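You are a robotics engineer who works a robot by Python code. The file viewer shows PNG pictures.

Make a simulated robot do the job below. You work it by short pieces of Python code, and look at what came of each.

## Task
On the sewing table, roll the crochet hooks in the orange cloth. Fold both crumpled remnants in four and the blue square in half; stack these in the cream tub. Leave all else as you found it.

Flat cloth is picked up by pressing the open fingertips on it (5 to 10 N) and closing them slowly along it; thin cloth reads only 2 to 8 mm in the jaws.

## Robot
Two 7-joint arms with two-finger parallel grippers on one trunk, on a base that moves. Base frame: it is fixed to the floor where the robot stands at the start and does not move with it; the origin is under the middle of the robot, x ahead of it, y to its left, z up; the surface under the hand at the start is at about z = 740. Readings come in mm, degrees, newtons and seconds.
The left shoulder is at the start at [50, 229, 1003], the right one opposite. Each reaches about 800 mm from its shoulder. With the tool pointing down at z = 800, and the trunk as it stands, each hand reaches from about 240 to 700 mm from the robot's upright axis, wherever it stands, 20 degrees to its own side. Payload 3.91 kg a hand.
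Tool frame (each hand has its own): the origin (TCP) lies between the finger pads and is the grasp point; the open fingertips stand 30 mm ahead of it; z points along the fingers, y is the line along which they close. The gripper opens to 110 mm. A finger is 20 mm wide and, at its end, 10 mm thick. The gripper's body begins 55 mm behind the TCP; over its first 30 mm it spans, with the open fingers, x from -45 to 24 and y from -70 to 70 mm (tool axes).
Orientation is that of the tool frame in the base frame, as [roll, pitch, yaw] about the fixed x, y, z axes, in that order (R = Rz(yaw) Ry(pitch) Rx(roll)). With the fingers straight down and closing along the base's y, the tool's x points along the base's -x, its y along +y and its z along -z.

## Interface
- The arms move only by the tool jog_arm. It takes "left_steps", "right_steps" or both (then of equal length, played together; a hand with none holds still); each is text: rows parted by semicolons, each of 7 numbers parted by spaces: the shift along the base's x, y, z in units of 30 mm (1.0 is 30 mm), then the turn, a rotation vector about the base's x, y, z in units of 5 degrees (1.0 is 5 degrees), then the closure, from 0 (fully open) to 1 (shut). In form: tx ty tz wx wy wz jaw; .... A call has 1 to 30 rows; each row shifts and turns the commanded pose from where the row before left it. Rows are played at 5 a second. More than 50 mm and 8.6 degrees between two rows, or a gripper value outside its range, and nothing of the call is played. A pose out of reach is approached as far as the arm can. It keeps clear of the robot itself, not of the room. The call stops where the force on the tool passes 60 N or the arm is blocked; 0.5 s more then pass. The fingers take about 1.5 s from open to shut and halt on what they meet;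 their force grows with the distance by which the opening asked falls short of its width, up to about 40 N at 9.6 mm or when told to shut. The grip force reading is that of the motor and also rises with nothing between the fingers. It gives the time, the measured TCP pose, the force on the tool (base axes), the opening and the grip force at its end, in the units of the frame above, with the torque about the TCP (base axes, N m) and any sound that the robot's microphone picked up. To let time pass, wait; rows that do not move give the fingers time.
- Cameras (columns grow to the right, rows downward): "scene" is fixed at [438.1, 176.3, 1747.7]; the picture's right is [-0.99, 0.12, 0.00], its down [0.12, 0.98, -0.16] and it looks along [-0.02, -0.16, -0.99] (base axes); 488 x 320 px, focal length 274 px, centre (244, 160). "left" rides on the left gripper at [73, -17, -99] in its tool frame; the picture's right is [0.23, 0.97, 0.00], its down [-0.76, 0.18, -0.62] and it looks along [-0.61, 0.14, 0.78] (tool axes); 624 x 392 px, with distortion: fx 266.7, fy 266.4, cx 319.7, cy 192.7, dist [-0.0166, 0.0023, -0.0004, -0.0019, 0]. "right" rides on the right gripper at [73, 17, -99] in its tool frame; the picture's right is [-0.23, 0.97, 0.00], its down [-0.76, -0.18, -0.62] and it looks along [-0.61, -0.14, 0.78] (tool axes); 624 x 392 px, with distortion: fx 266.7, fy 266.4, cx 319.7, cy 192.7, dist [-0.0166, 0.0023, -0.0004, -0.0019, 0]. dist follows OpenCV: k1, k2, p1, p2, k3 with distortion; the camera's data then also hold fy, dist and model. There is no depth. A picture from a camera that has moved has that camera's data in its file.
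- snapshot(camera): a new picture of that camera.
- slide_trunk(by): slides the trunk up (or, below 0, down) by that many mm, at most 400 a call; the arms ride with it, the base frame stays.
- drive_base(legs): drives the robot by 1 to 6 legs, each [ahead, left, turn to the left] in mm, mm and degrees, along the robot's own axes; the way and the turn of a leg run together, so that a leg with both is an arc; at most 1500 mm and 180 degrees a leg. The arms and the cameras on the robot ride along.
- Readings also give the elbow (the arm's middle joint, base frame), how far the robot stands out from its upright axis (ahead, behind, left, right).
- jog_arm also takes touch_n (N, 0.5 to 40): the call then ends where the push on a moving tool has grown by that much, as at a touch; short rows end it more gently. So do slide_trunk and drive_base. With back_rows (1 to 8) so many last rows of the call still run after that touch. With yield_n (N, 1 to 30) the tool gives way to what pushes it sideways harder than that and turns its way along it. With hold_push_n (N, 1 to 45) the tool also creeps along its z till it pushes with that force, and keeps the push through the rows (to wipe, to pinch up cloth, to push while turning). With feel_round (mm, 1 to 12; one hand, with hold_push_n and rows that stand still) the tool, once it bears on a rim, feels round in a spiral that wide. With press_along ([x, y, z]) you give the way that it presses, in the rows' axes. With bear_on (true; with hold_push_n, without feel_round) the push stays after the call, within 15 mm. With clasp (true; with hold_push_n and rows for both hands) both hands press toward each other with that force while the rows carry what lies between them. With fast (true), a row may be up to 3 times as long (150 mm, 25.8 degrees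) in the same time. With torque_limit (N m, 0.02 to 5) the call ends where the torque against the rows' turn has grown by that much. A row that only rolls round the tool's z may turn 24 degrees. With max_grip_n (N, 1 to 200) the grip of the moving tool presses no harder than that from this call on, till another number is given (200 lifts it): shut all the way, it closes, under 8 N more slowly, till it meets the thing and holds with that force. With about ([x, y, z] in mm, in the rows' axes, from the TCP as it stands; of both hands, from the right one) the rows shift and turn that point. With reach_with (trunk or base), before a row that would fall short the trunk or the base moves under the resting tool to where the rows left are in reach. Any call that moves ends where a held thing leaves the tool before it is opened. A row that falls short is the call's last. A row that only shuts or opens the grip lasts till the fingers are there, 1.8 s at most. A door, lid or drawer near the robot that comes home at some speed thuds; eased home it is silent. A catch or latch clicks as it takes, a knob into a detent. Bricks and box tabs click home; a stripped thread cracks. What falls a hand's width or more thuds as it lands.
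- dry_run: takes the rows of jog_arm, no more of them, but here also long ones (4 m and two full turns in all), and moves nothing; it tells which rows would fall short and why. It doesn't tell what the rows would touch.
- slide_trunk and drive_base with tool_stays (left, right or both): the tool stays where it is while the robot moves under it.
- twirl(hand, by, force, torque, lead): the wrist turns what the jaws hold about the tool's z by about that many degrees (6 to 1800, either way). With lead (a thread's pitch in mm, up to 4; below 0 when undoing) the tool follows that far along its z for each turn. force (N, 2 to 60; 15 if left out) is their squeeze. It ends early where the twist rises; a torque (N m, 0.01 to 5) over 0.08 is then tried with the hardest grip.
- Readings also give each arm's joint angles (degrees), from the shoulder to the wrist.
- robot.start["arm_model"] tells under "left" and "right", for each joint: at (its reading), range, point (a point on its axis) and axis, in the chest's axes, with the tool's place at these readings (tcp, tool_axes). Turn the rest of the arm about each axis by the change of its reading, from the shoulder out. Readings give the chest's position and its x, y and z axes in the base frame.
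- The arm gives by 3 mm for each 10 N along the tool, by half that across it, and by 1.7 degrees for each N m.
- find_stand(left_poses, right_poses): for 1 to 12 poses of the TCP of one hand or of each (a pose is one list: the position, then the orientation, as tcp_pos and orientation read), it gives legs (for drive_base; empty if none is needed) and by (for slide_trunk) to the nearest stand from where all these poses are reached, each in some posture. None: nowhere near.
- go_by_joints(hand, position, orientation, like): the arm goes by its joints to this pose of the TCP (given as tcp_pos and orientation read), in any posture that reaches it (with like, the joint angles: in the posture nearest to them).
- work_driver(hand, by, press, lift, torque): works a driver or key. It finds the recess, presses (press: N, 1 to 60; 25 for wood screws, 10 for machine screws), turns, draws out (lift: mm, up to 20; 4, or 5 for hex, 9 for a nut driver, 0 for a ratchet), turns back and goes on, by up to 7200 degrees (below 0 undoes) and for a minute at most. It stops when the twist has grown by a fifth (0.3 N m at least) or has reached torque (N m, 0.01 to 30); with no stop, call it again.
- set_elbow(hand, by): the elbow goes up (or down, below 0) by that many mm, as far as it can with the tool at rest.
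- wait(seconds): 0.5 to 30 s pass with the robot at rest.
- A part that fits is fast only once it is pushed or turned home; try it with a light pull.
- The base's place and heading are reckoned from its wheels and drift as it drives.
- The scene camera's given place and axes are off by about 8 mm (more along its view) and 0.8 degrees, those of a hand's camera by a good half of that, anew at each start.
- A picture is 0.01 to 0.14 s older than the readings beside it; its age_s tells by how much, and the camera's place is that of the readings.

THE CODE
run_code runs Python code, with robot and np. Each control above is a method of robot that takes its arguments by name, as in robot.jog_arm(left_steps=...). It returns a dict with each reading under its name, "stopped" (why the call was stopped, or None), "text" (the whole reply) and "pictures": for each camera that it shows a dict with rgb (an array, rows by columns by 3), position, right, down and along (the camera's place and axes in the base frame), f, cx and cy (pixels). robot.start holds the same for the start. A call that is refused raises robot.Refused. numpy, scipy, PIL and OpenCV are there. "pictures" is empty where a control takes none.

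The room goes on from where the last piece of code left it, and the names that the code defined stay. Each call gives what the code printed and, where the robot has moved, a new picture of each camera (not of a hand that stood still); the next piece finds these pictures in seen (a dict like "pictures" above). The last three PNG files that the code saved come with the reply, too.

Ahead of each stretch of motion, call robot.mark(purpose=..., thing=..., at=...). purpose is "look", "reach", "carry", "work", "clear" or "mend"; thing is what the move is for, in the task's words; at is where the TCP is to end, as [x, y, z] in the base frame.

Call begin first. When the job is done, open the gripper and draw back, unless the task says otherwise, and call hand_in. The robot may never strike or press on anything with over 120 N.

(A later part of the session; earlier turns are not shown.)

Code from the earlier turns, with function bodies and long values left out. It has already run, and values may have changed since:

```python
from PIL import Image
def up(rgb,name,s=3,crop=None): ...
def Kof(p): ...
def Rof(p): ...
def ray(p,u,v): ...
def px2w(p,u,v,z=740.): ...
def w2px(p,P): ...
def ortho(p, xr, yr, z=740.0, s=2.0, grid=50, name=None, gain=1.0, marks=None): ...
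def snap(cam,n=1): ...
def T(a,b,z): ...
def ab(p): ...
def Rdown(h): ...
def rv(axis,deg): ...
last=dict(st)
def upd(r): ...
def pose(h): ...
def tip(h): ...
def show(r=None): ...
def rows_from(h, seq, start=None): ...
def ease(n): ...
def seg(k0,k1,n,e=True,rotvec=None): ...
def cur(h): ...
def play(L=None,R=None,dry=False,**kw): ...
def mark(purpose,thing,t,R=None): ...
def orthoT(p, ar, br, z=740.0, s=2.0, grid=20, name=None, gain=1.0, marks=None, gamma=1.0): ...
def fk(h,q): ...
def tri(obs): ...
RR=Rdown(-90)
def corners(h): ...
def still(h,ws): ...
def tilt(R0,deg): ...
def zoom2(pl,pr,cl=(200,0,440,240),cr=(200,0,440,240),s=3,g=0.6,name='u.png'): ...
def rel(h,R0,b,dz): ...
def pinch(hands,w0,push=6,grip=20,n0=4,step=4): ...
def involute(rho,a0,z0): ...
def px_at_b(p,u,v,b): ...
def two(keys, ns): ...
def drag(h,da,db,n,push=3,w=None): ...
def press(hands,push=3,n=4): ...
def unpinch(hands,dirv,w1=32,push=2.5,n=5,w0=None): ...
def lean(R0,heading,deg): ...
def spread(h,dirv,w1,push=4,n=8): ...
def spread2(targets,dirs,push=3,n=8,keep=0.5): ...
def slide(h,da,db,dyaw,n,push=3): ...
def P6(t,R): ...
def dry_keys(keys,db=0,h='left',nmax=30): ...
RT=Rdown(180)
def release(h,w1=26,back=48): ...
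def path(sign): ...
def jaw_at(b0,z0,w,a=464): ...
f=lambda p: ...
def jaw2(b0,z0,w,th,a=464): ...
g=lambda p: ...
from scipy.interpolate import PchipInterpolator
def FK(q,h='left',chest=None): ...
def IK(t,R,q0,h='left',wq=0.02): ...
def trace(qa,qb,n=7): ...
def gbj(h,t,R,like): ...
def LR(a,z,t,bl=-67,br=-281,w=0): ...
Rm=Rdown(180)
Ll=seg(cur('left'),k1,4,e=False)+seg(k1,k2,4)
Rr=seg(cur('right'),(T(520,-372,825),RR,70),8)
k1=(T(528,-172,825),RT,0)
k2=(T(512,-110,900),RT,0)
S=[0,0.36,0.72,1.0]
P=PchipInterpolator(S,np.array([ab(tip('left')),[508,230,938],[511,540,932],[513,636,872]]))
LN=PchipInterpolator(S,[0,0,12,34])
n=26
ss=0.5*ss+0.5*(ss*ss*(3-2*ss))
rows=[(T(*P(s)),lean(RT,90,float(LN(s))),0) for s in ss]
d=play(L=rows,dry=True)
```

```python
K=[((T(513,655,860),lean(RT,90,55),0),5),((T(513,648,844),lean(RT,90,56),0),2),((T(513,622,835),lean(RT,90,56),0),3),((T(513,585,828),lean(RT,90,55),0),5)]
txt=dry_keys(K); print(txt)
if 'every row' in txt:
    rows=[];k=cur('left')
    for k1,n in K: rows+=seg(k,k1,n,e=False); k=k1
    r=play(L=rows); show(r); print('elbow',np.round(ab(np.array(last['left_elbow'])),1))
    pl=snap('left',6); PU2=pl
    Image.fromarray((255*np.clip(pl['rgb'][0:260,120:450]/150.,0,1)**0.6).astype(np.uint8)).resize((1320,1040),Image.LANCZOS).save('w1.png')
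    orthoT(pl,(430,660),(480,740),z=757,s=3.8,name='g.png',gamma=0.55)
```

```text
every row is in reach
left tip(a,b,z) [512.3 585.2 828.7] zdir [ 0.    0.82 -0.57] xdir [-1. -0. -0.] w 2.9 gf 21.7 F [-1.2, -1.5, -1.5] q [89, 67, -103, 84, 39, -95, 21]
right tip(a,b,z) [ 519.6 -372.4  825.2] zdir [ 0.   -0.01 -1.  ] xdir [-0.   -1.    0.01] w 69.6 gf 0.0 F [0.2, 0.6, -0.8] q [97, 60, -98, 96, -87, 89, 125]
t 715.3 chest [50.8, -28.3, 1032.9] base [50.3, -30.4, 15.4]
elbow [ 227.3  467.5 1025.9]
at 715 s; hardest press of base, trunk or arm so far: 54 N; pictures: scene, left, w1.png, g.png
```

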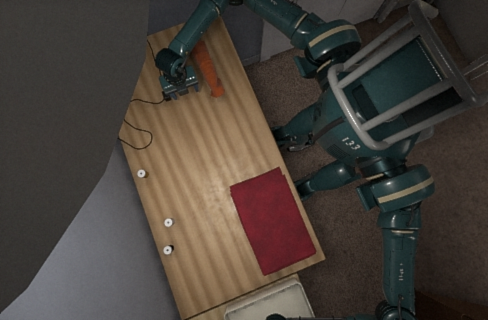

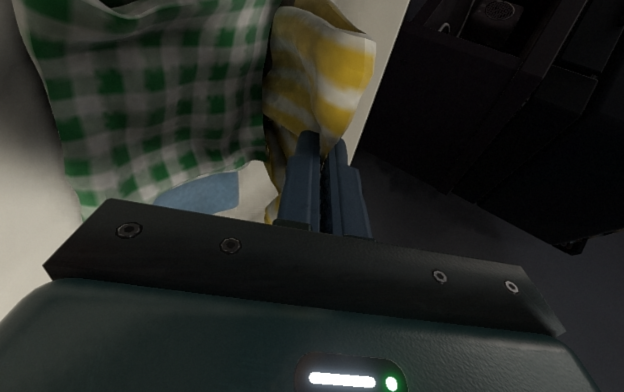

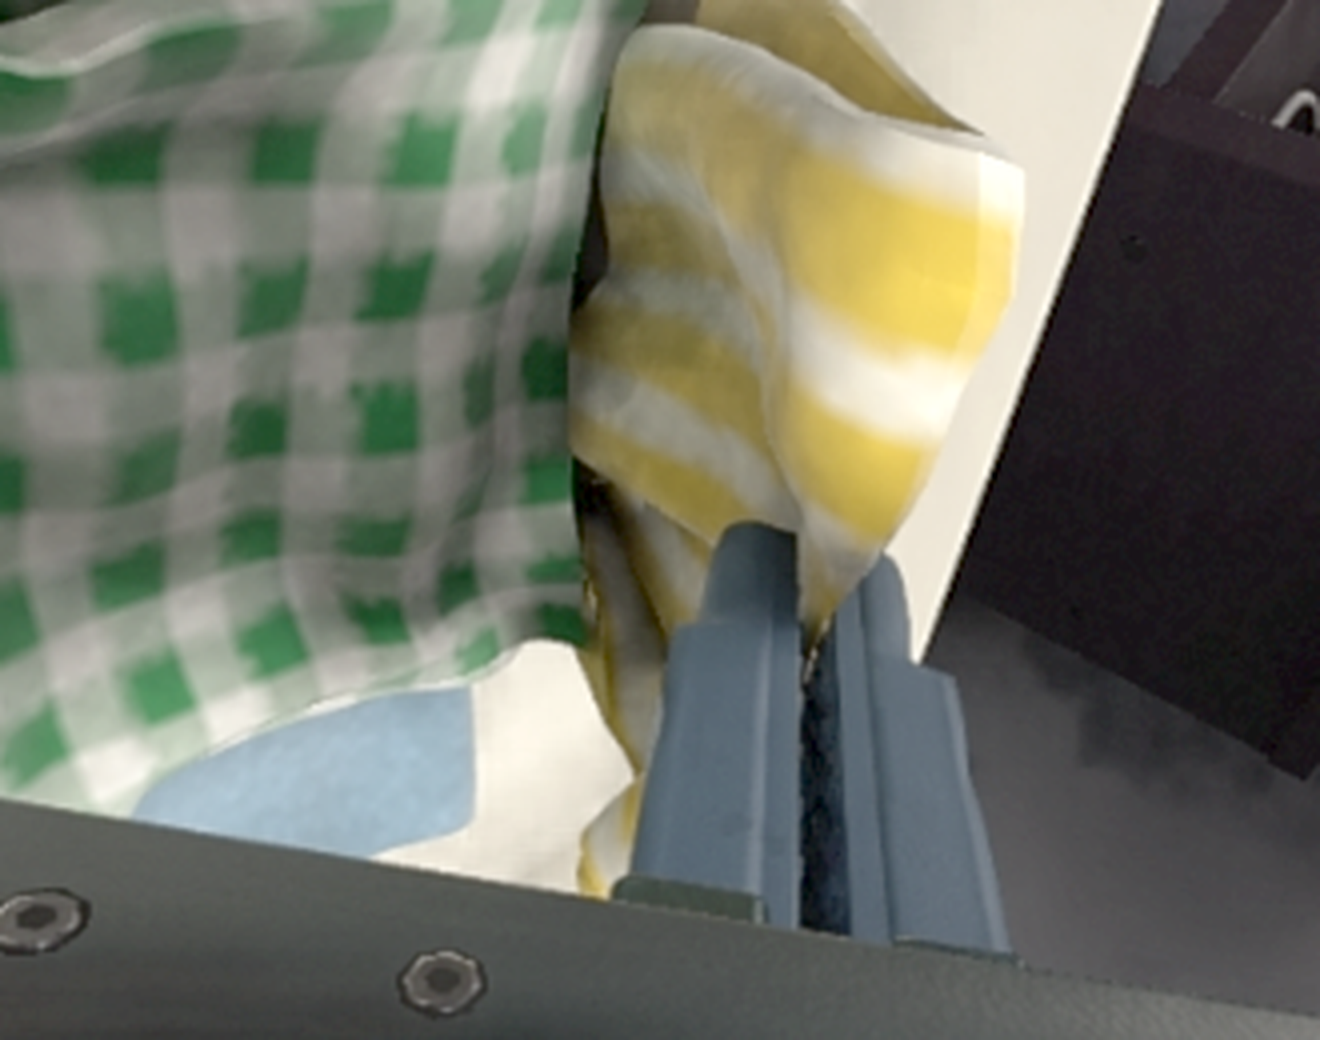

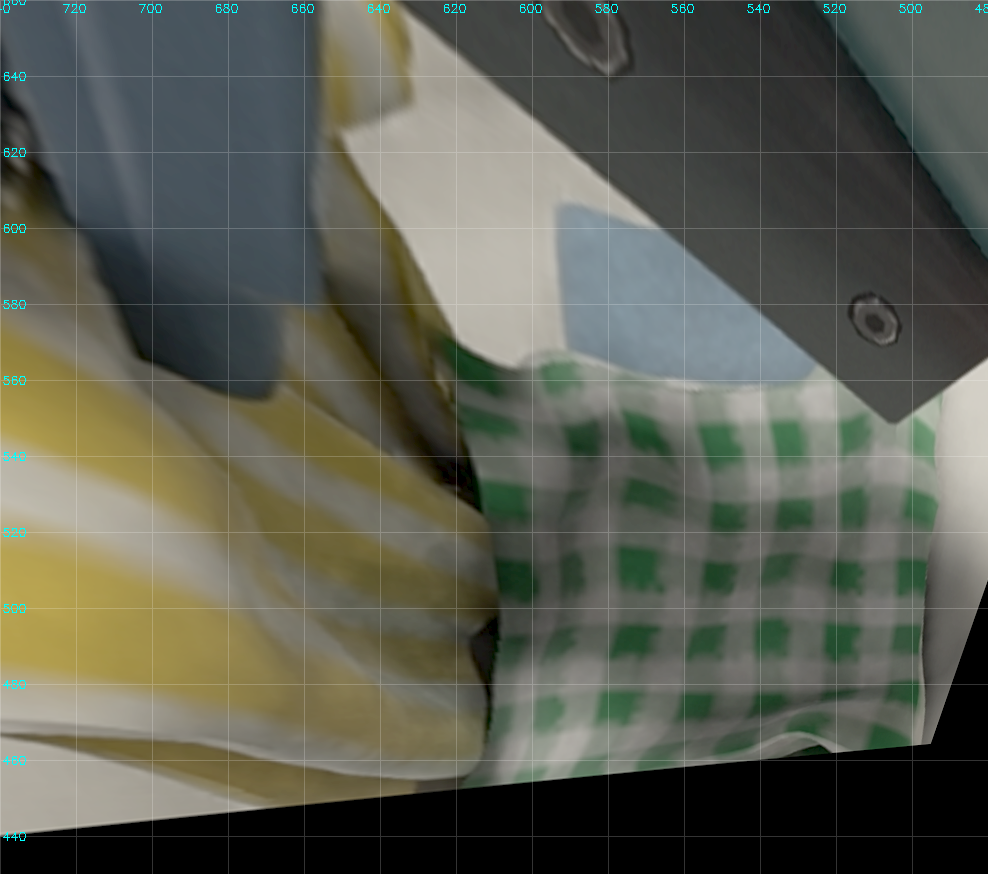

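```python
K=[((T(513,568,835),lean(RT,90,55),0),3),((T(513,548,830),lean(RT,90,54),0),3)]
rows=[];k=cur('left')
for k1,n in K: rows+=seg(k,k1,n,e=False); k=k1
r=play(L=rows); show(r); print('elbow',np.round(ab(np.array(last['left_elbow'])),1))
pl=snap('left',6); PU3=pl
Image.fromarray((255*np.clip(pl['rgb'][0:260,120:450]/150.,0,1)**0.6).astype(np.uint8)).resize((1320,1040),Image.LANCZOS).save('w1.png')
orthoT(pl,(430,660),(480,740),z=757,s=3.8,name='g.png',gamma=0.55);
```

```text
left tip(a,b,z) [512.7 548.2 829.7] zdir [-0.01  0.81 -0.59] xdir [-1.   -0.01  0.  ] w 2.9 gf 21.8 F [-1.4, -1.4, -1.1] q [89, 65, -102, 88, 41, -100, 24]
right tip(a,b,z) [ 519.6 -372.4  825.2] zdir [ 0.   -0.01 -1.  ] xdir [-0.   -1.    0.01] w 69.6 gf 0.0 F [0.3, 0.4, -0.8] q [97, 60, -98, 96, -87, 89, 125]
t 717.0 chest [50.8, -28.3, 1032.9] base [50.3, -30.4, 15.4]
elbow [ 236.6  463.1 1025.9]
at 717 s; hardest press of base, trunk or arm so far: 54 N; pictures: scene, left, w1.png, g.png
```

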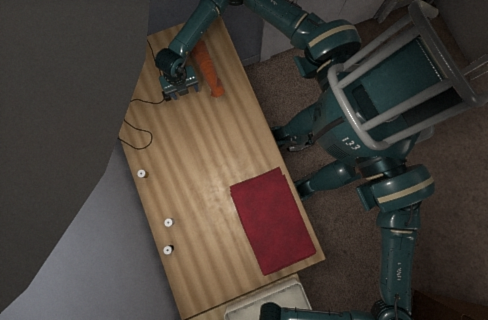

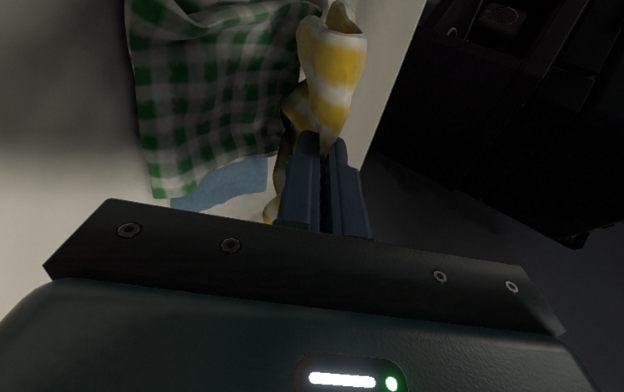

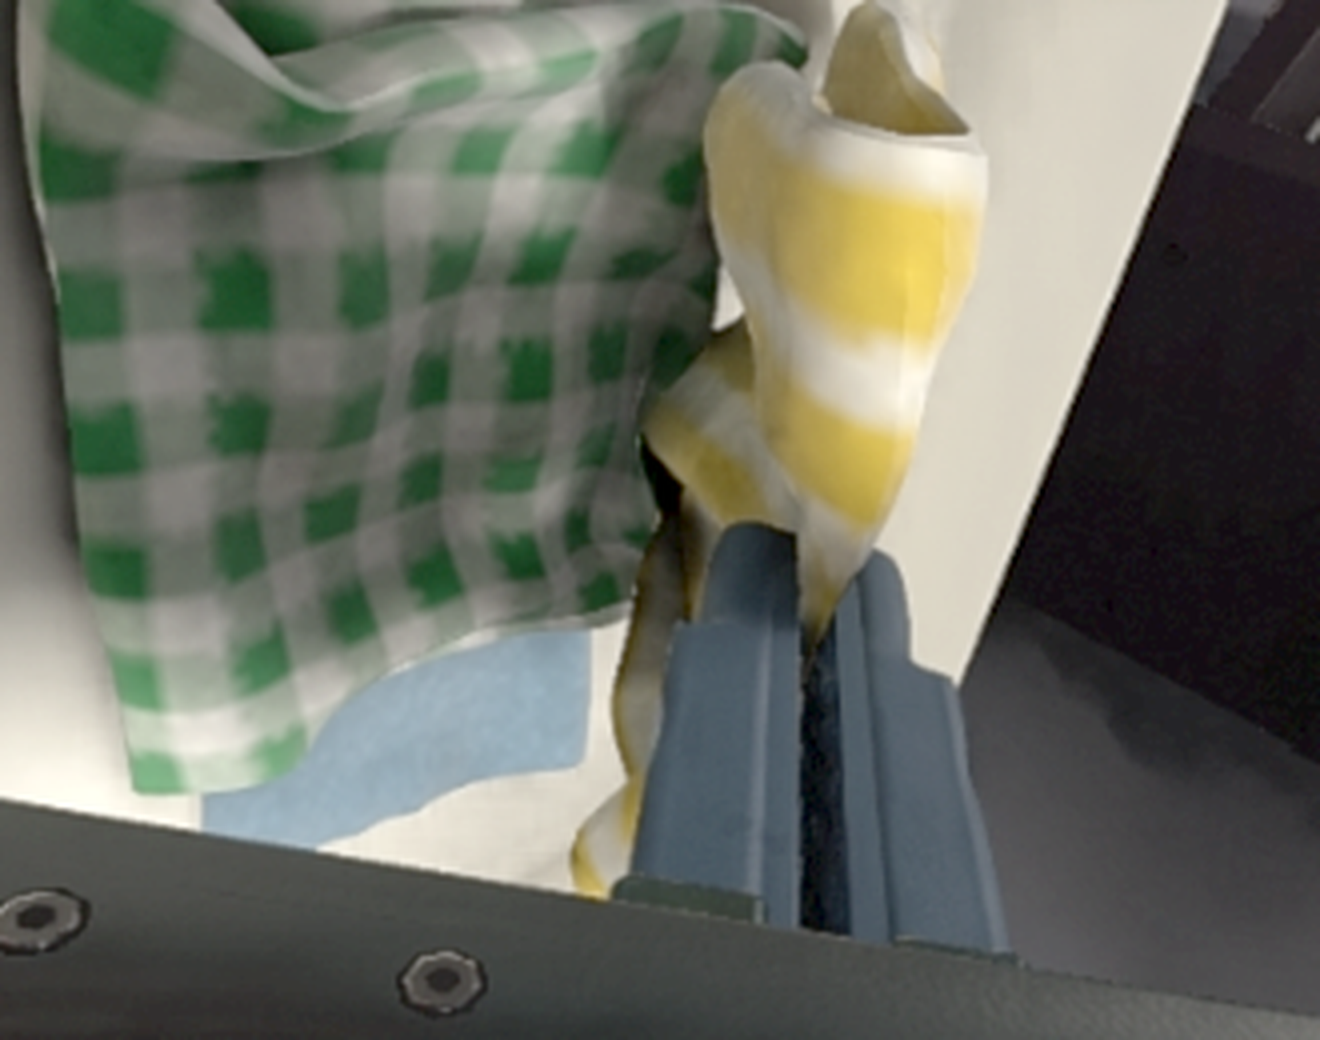

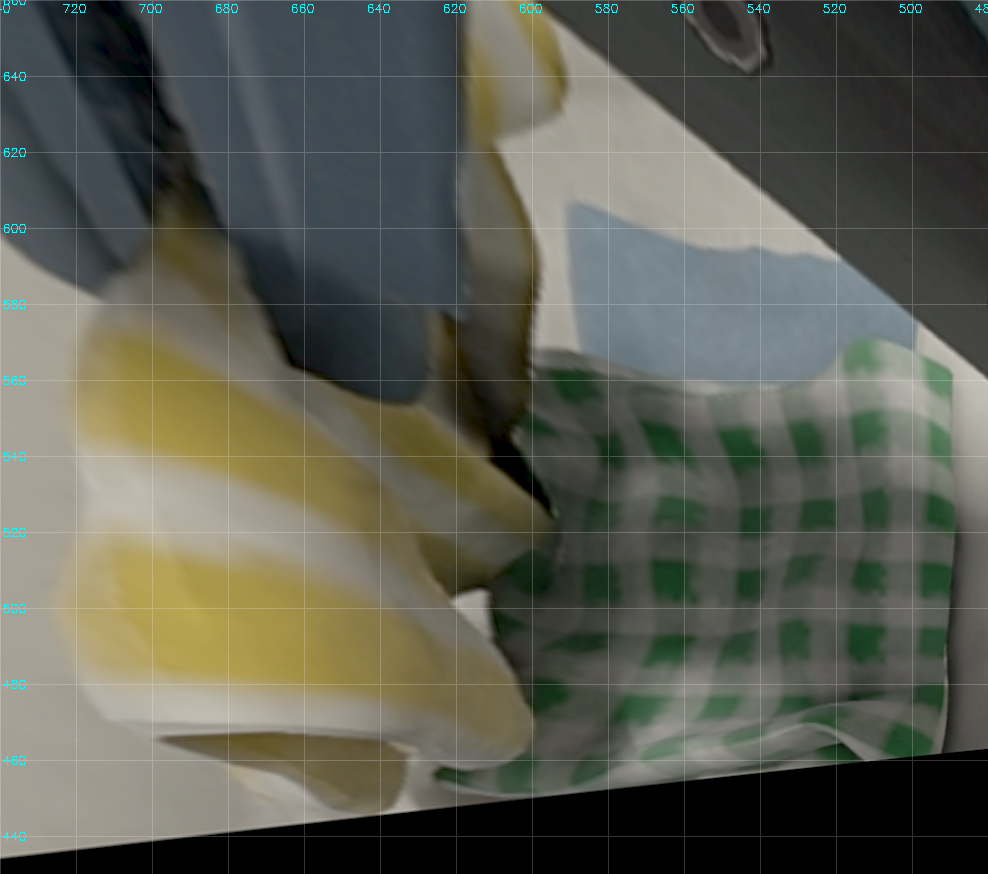

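```python
rows=seg(cur('left'),(T(513,547,841),lean(RT,90,54),0),3)
r=play(L=rows); show(r)
pl=snap('left',8); PU4=pl
Image.fromarray((255*np.clip(pl['rgb'][0:260,120:450]/130.,0,1)**0.55).astype(np.uint8)).resize((1320,1040),Image.LANCZOS).save('w1.png')
orthoT(pl,(430,660),(480,740),z=757,s=3.8,name='g.png',gamma=0.5);
```

```text
left tip(a,b,z) [513.6 547.4 840.8] zdir [-0.    0.81 -0.59] xdir [-1. -0.  0.] w 2.9 gf 21.6 F [-1.2, -1.6, -1.4] q [90, 66, -101, 88, 41, -101, 23]
right tip(a,b,z) [ 519.6 -372.4  825.2] zdir [ 0.   -0.01 -1.  ] xdir [-0.   -1.    0.01] w 69.6 gf 0.0 F [0.3, 0.3, -0.9] q [97, 60, -98, 96, -87, 89, 125]
t 718.5 chest [50.8, -28.3, 1032.9] base [50.3, -30.4, 15.4]
at 718 s; hardest press of base, trunk or arm so far: 54 N; pictures: scene, left, w1.png, g.png
```

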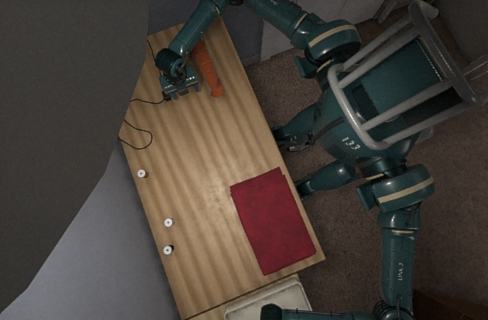

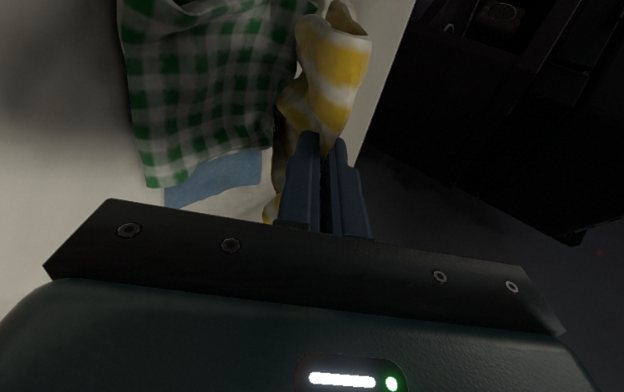

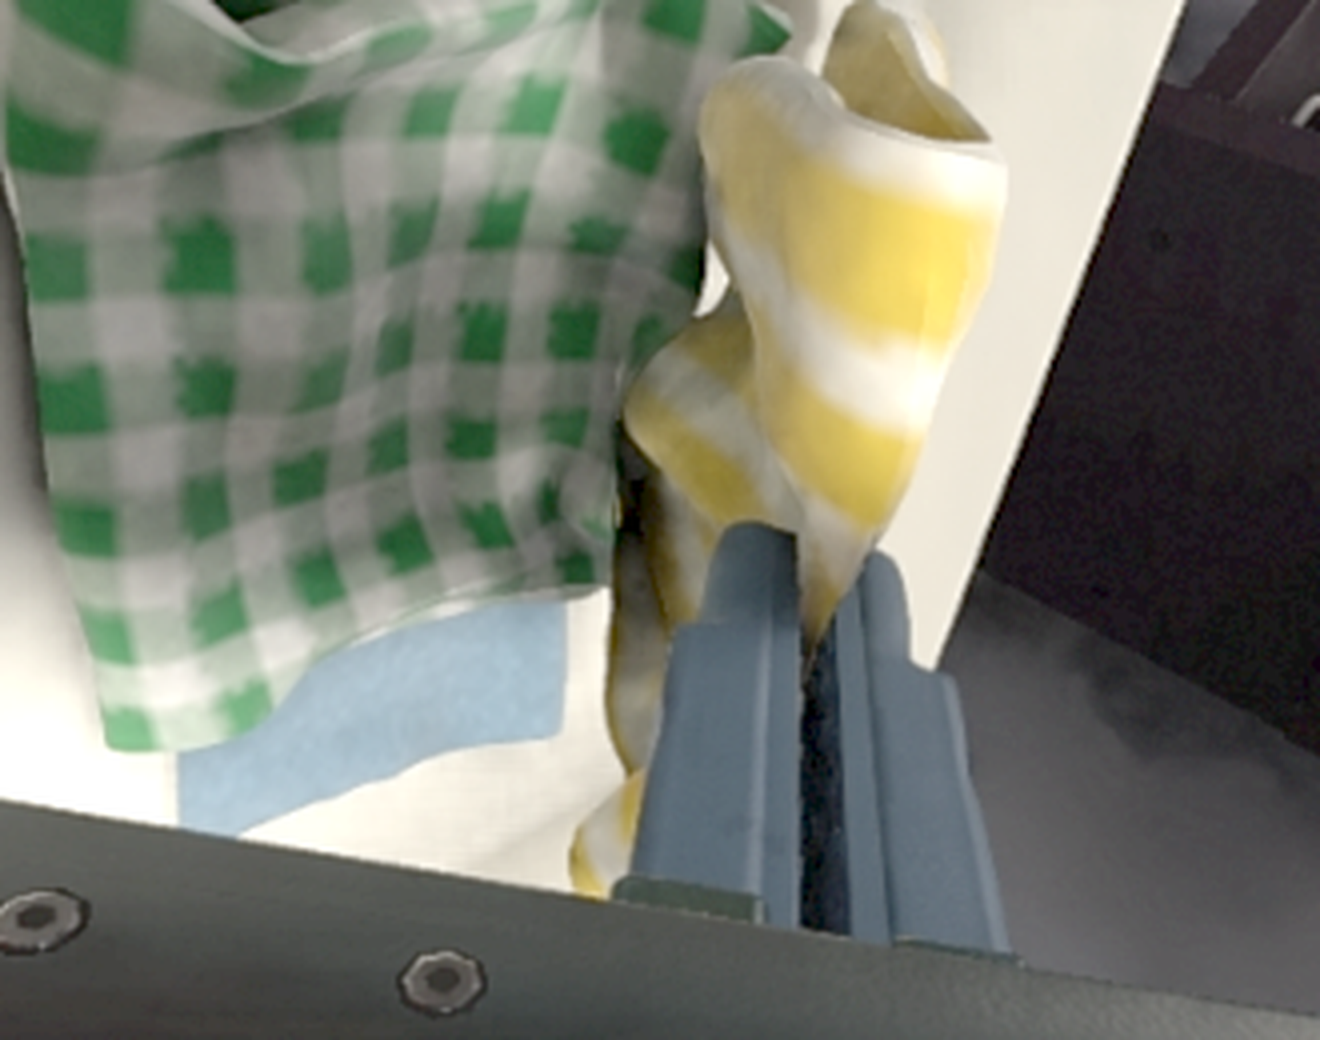

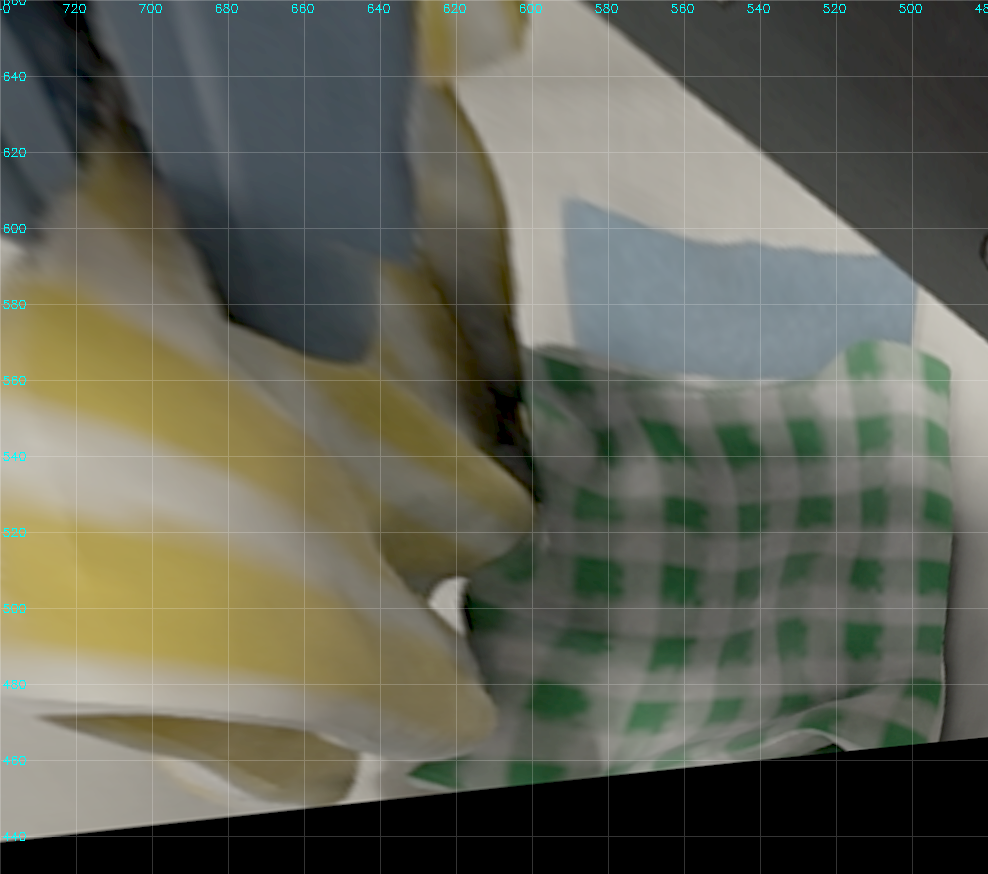

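```python
mark('mend','hem of the yellow remnant',T(513,630,872),lean(RT,90,64))
K=[((T(513,580,840),lean(RT,90,55),0),3),((T(513,618,850),lean(RT,90,58),0),4),((T(513,634,876),lean(RT,90,64),0),4)]
txt=dry_keys(K); print(txt)
if 'every row' in txt:
    rows=[];k=cur('left')
    for k1,n in K: rows+=seg(k,k1,n,e=False); k=k1
    r=play(L=rows); show(r); print('elbow',np.round(ab(np.array(last['left_elbow'])),1))
    robot.wait(seconds=0.5)
    pl=snap('left',8); PU5=pl
    Image.fromarray((255*np.clip(pl['rgb'][0:280,40:450]/130.,0,1)**0.55).astype(np.uint8)).resize((1435,980),Image.LANCZOS).save('w1.png')
    orthoT(pl,(430,660),(480,740),z=757,s=3.8,name='g.png',gamma=0.5);
```

```text
every row is in reach
left tip(a,b,z) [513.2 633.7 876.1] zdir [ 0.01  0.9  -0.44] xdir [-1.    0.01 -0.01] w 2.9 gf 21.9 F [-1.1, -1.5, -1.2] q [92, 69, -104, 80, 30, -94, 16]
right tip(a,b,z) [ 519.5 -372.3  825.1] zdir [ 0.   -0.01 -1.  ] xdir [-0.   -1.    0.01] w 69.6 gf 0.0 F [0.3, 0.5, -0.8] q [97, 60, -98, 96, -87, 88, 125]
t 721.2 chest [50.7, -28.3, 1034.5] base [50.3, -30.4, 15.4]
elbow [ 219.   471.  1032.9]
at 722 s; hardest press of base, trunk or arm so far: 54 N; pictures: scene, left, w1.png, g.png
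```

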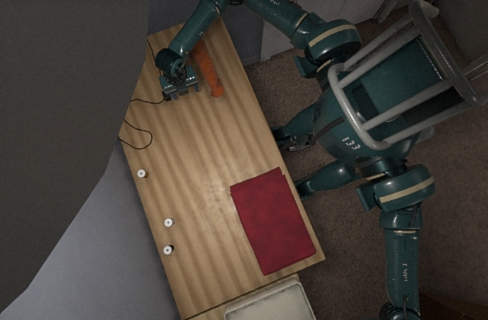

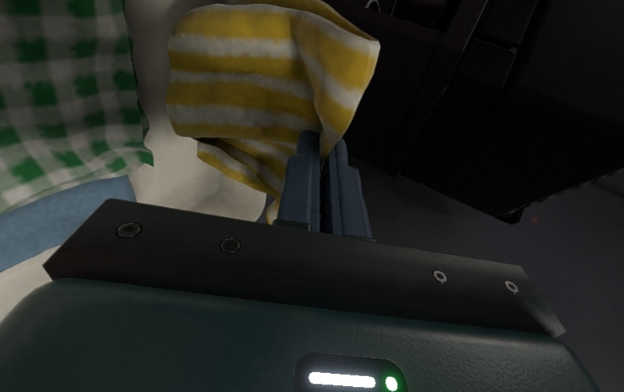

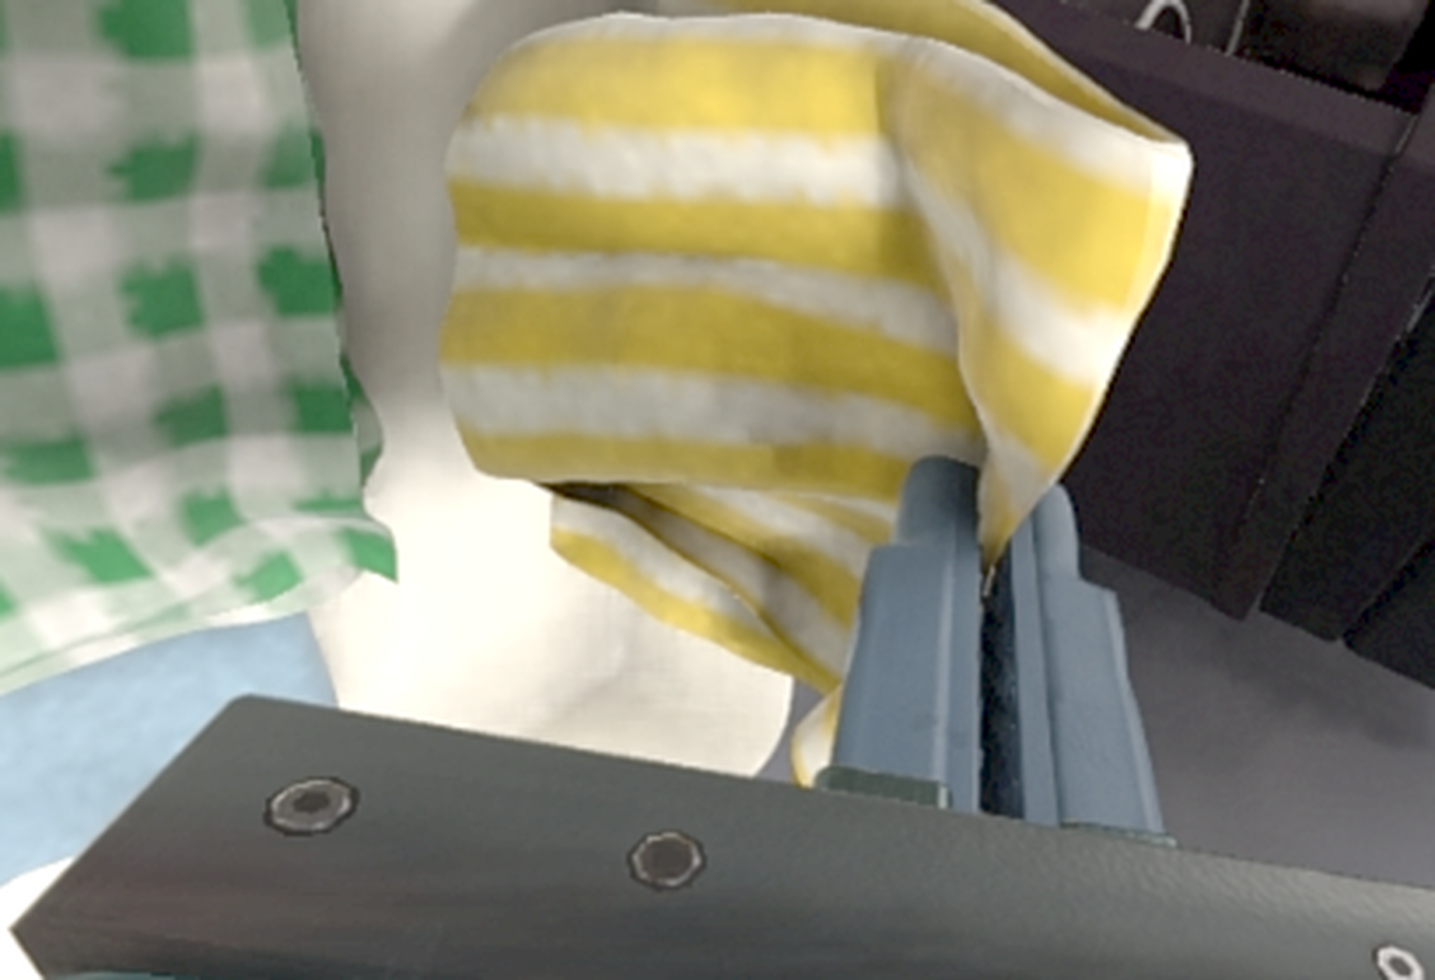

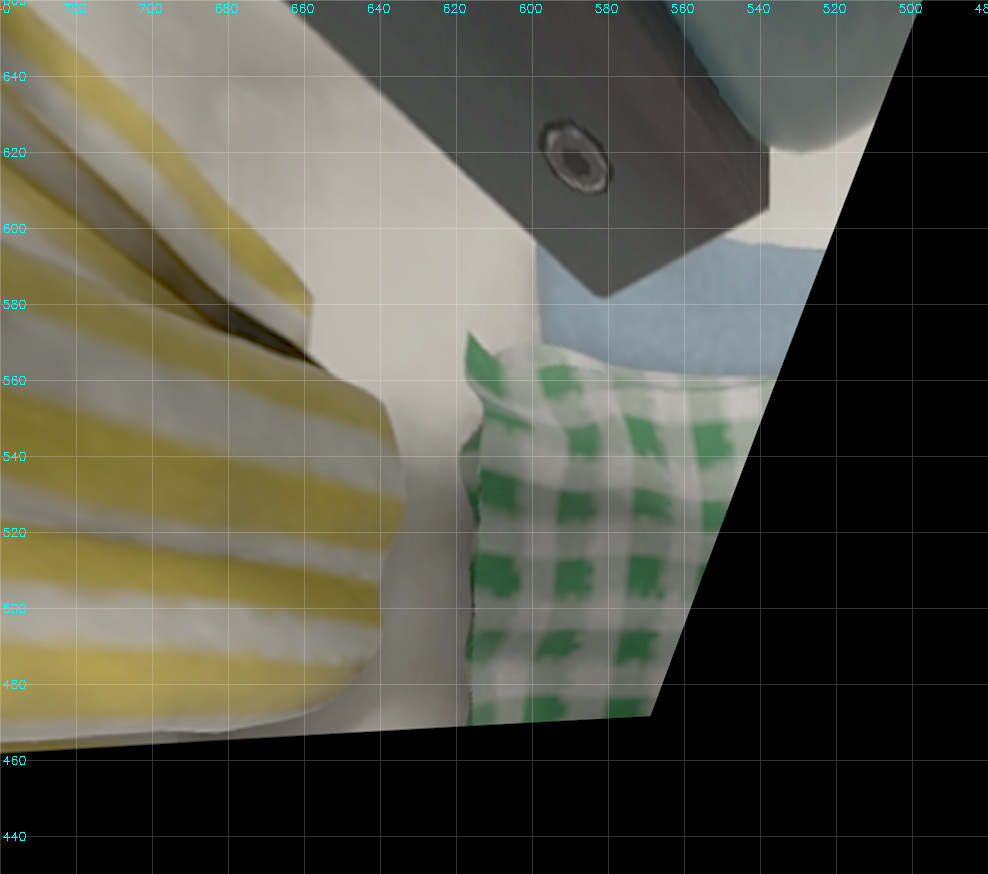

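```python
mark('carry','folded yellow remnant',T(513,505,775),lean(RT,90,40))
K=[((T(513,623,866),lean(RT,90,65),0),2),((T(513,618,848),lean(RT,90,65),0),3),((T(513,602,839),lean(RT,90,64),0),2),((T(513,576,838),lean(RT,90,61),0),3),((T(513,552,832),lean(RT,90,57),0),3)]
txt=dry_keys(K); print(txt)
if 'every row' in txt:
    rows=[];k=cur('left')
    for k1,n in K: rows+=seg(k,k1,n,e=False); k=k1
    r=play(L=rows); show(r); print('elbow',np.round(ab(np.array(last['left_elbow'])),1))
    pl=snap('left',8); PU6=pl
    Image.fromarray((255*np.clip(pl['rgb'][0:260,120:450]/130.,0,1)**0.55).astype(np.uint8)).resize((1320,1040),Image.LANCZOS).save('w1.png')
    orthoT(pl,(430,660),(480,740),z=757,s=3.8,name='g.png',gamma=0.5);
```

```text
every row is in reach
left tip(a,b,z) [512.  552.3 832.3] zdir [-0.    0.84 -0.54] xdir [-1. -0.  0.] w 2.9 gf 21.4 F [-0.7, -1.2, -0.4] q [87, 65, -101, 88, 37, -101, 24]
right tip(a,b,z) [ 520.  -372.5  825.6] zdir [ 0.   -0.01 -1.  ] xdir [-0.   -1.    0.01] w 69.6 gf 0.1 F [0.4, 0.6, -0.9] q [97, 60, -98, 96, -87, 88, 125]
t 725.3 chest [50.7, -28.2, 1037.0] base [50.3, -30.4, 15.4]
elbow [ 236.3  461.9 1024. ]
at 725 s; hardest press of base, trunk or arm so far: 54 N; pictures: scene, left, w1.png, g.png
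```

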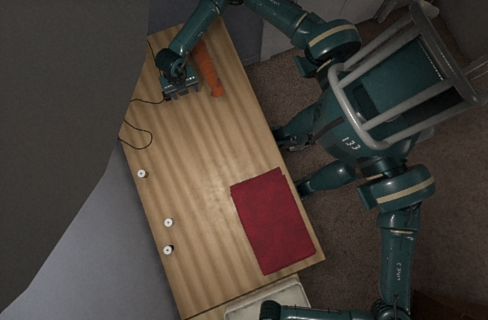

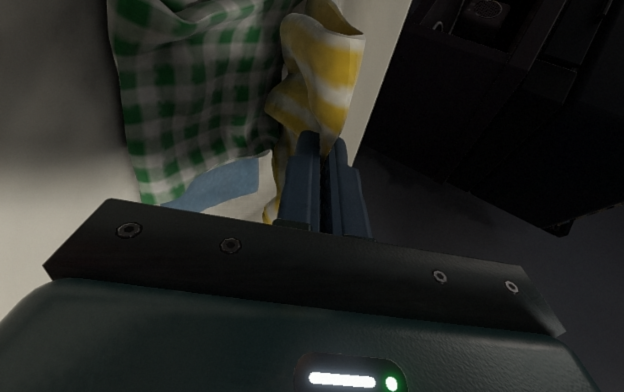

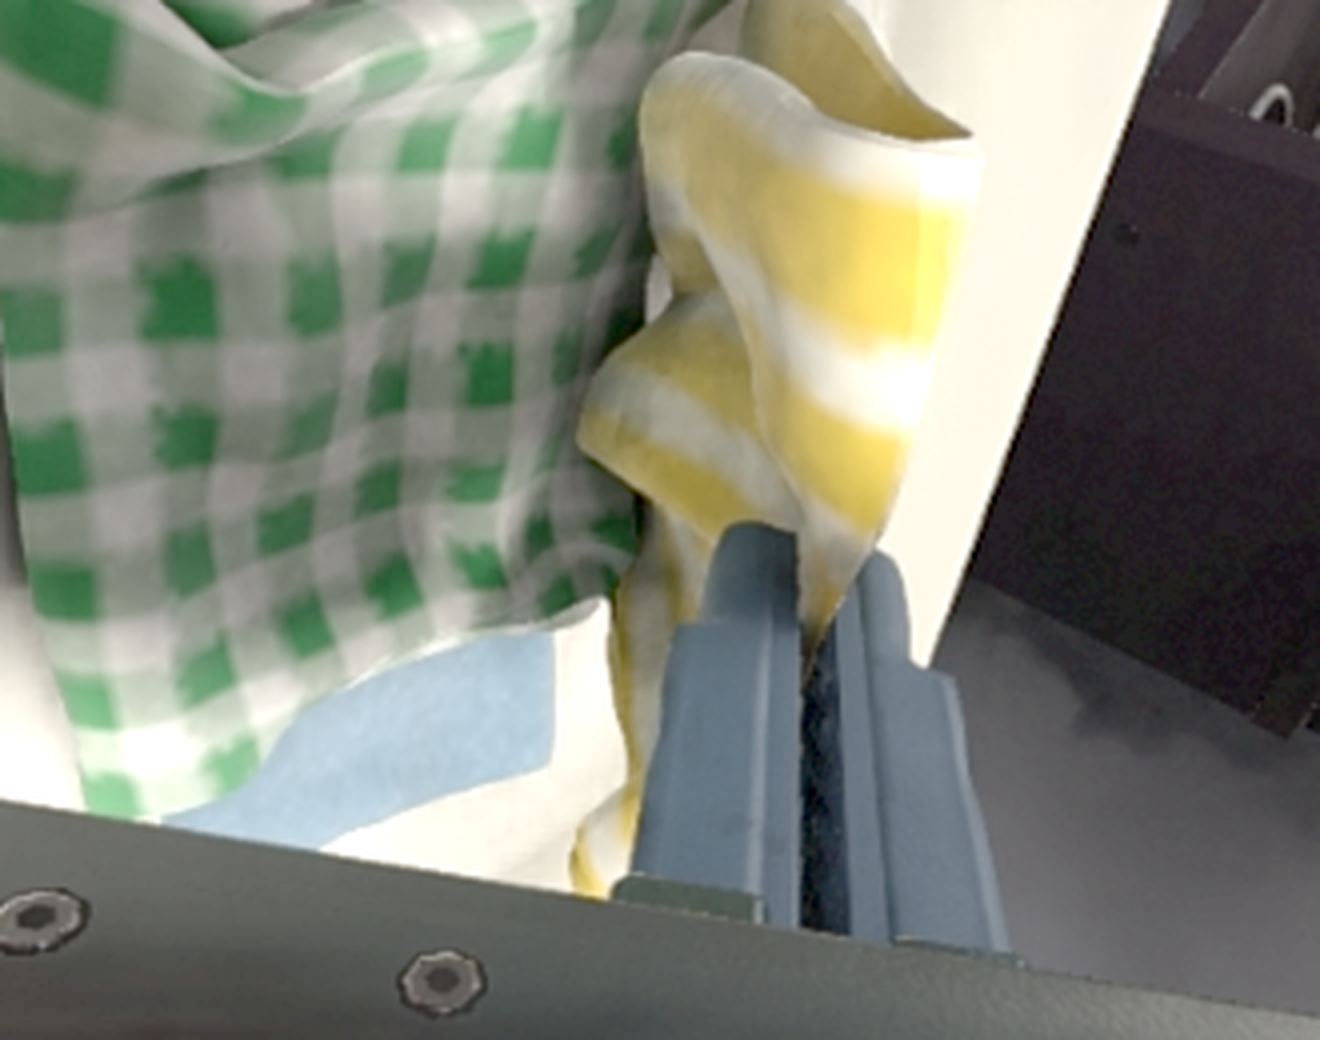

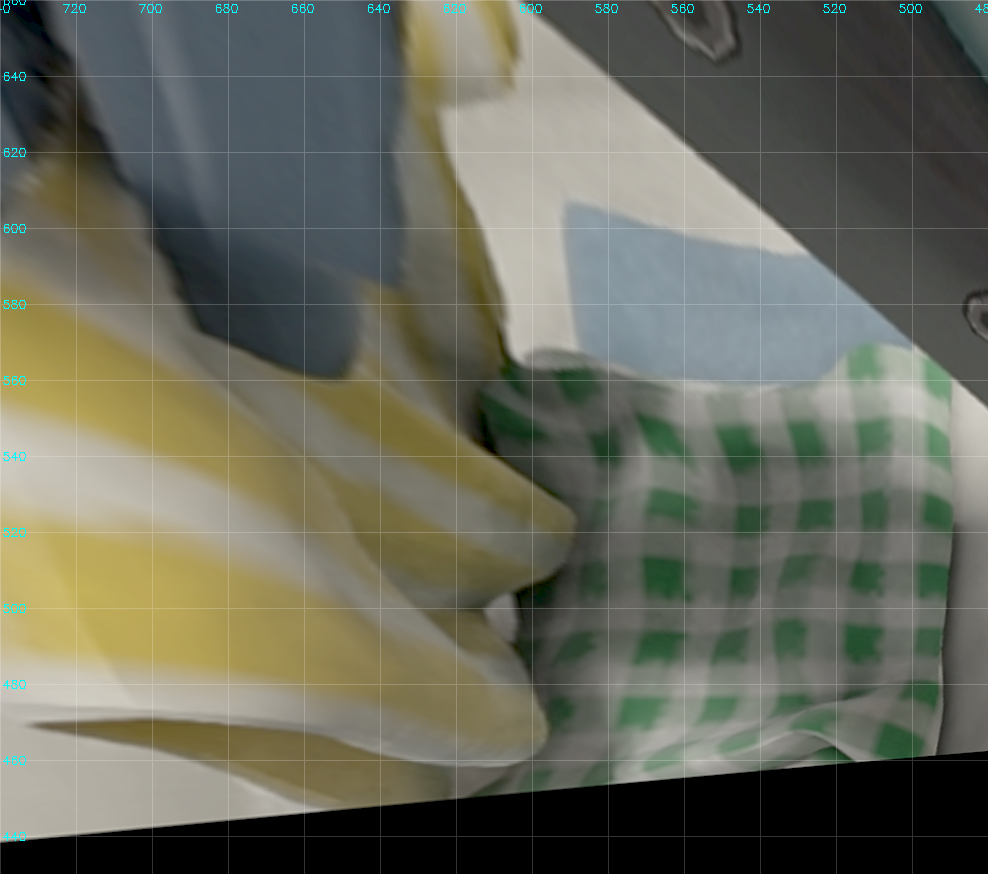

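```python
K=[((T(513,531,817),lean(RT,90,53),0),3),((T(513,514,797),lean(RT,90,47),0),3),((T(513,505,778),lean(RT,90,40),0),4)]
txt=dry_keys(K); print(txt)
if 'every row' in txt:
    rows=[];k=cur('left')
    for k1,n in K: rows+=seg(k,k1,n,e=False); k=k1
    r=play(L=rows); show(r); print('elbow',np.round(ab(np.array(last['left_elbow'])),1))
    pl=snap('left',8); PU7=pl
    Image.fromarray((255*np.clip(pl['rgb'][0:260,190:520]/150.,0,1)**0.55).astype(np.uint8)).resize((1320,1040),Image.LANCZOS).save('w1.png')
    orthoT(pl,(430,660),(450,710),z=770,s=3.8,name='g.png',gamma=0.55);
```

```text
every row is in reach
left tip(a,b,z) [512.9 505.  777.4] zdir [ 0.    0.65 -0.76] xdir [-1.   -0.   -0.01] w 2.9 gf 21.6 F [-0.8, -1.4, -0.8] q [82, 65, -95, 88, 50, -95, 26]
right tip(a,b,z) [ 519.6 -372.4  824.9] zdir [ 0.   -0.01 -1.  ] xdir [-0.   -1.    0.01] w 69.6 gf 0.0 F [0.3, 0.5, -1.1] q [97, 60, -98, 96, -87, 88, 125]
t 727.6 chest [50.7, -28.2, 1036.9] base [50.3, -30.4, 15.4]
elbow [ 236.3  462.  1013. ]
at 728 s; hardest press of base, trunk or arm so far: 54 N; pictures: scene, left, w1.png, g.png
```

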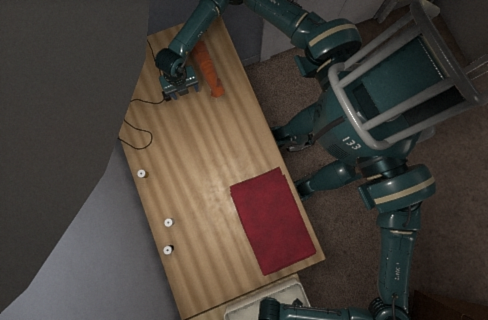

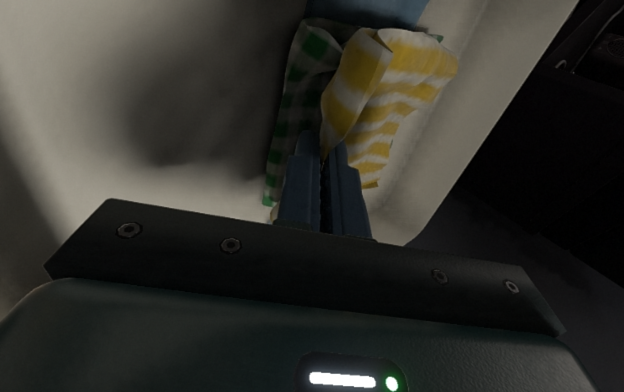

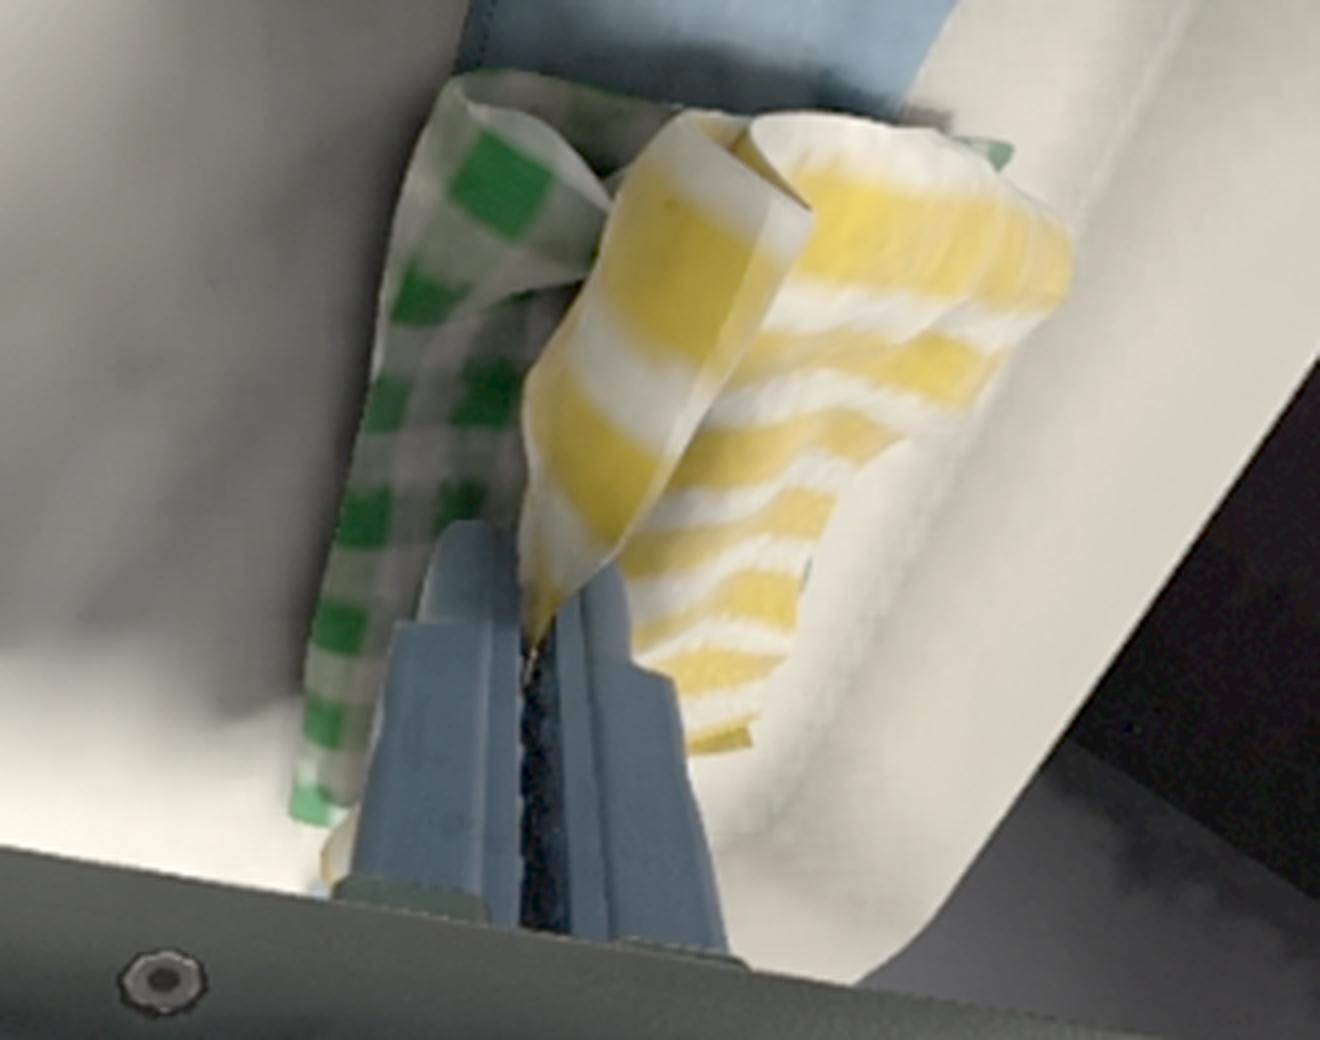

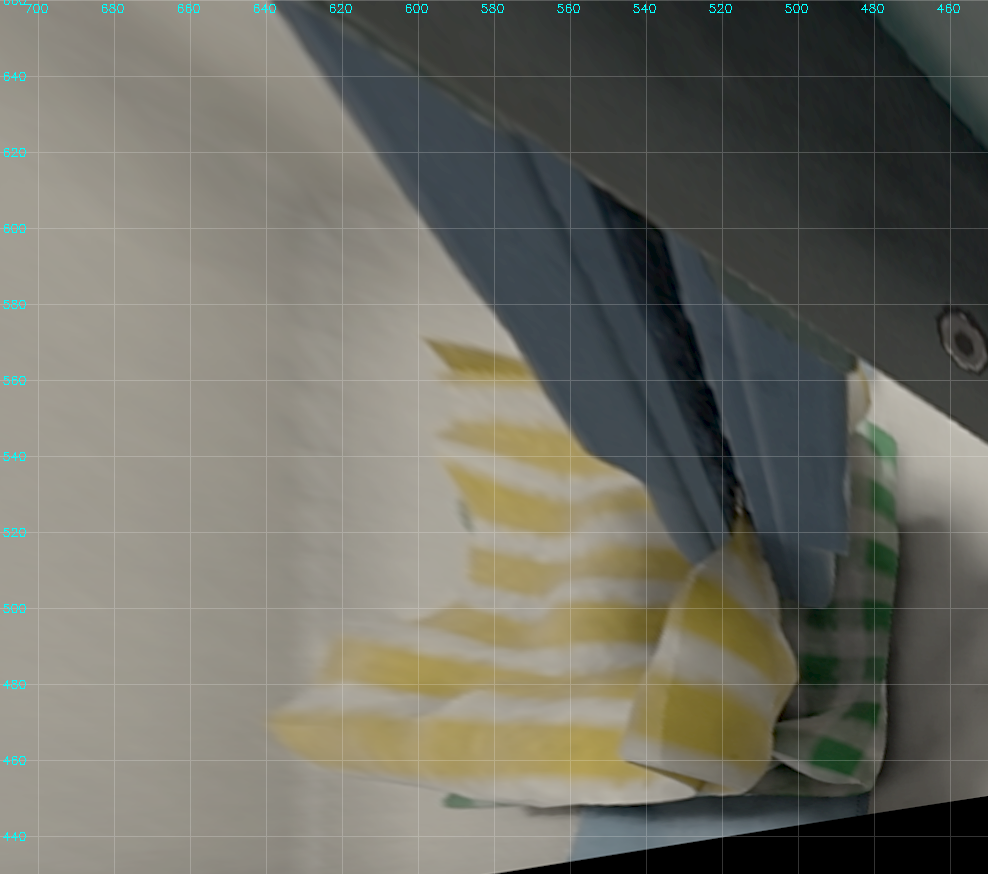

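```python
r=play(L=seg(cur('left'),(T(513,501,770),lean(RT,90,40),0),3))
rows,k2=release('left',28,46)
k3=(T(492,520,868),lean(Rdown(176),90,8),84)
rows+=seg(k2,k3,8)
d=play(L=rows,dry=True)
if 'every row' in d['text']:
    mark('clear','folded yellow remnant',k3[0],k3[1])
    r=play(L=rows); show(r); print('elbow',np.round(ab(np.array(last['left_elbow'])),1))
    pl=snap('left',8); PS2=pl
    Image.fromarray((255*np.clip(pl['rgb'][0:240,200:500]/170.,0,1)**0.7).astype(np.uint8)).resize((1350,1080),Image.LANCZOS).save('w1.png')
    orthoT(pl,(410,650),(440,680),z=768,s=4.2,name='g.png',gamma=0.7)
```

```text
every row is in reach
left tip(a,b,z) [492.5 520.  868.5] zdir [ 0.01  0.14 -0.99] xdir [-1.    0.07  0.  ] w 83.8 gf 0.0 F [-0.3, -0.5, -0.1] q [96, 74, -86, 76, 82, -98, -3]
right tip(a,b,z) [ 519.7 -372.4  824.9] zdir [ 0.   -0.01 -1.  ] xdir [-0.   -1.    0.01] w 69.6 gf 0.1 F [0.3, 0.3, -1.0] q [98, 60, -97, 96, -87, 89, 125]
t 732.1 chest [50.6, -28.4, 1029.1] base [50.3, -30.4, 15.4]
elbow [ 192.9  481.2 1039.9]
at 732 s; hardest press of base, trunk or arm so far: 54 N; pictures: scene, left, w1.png, g.png
```

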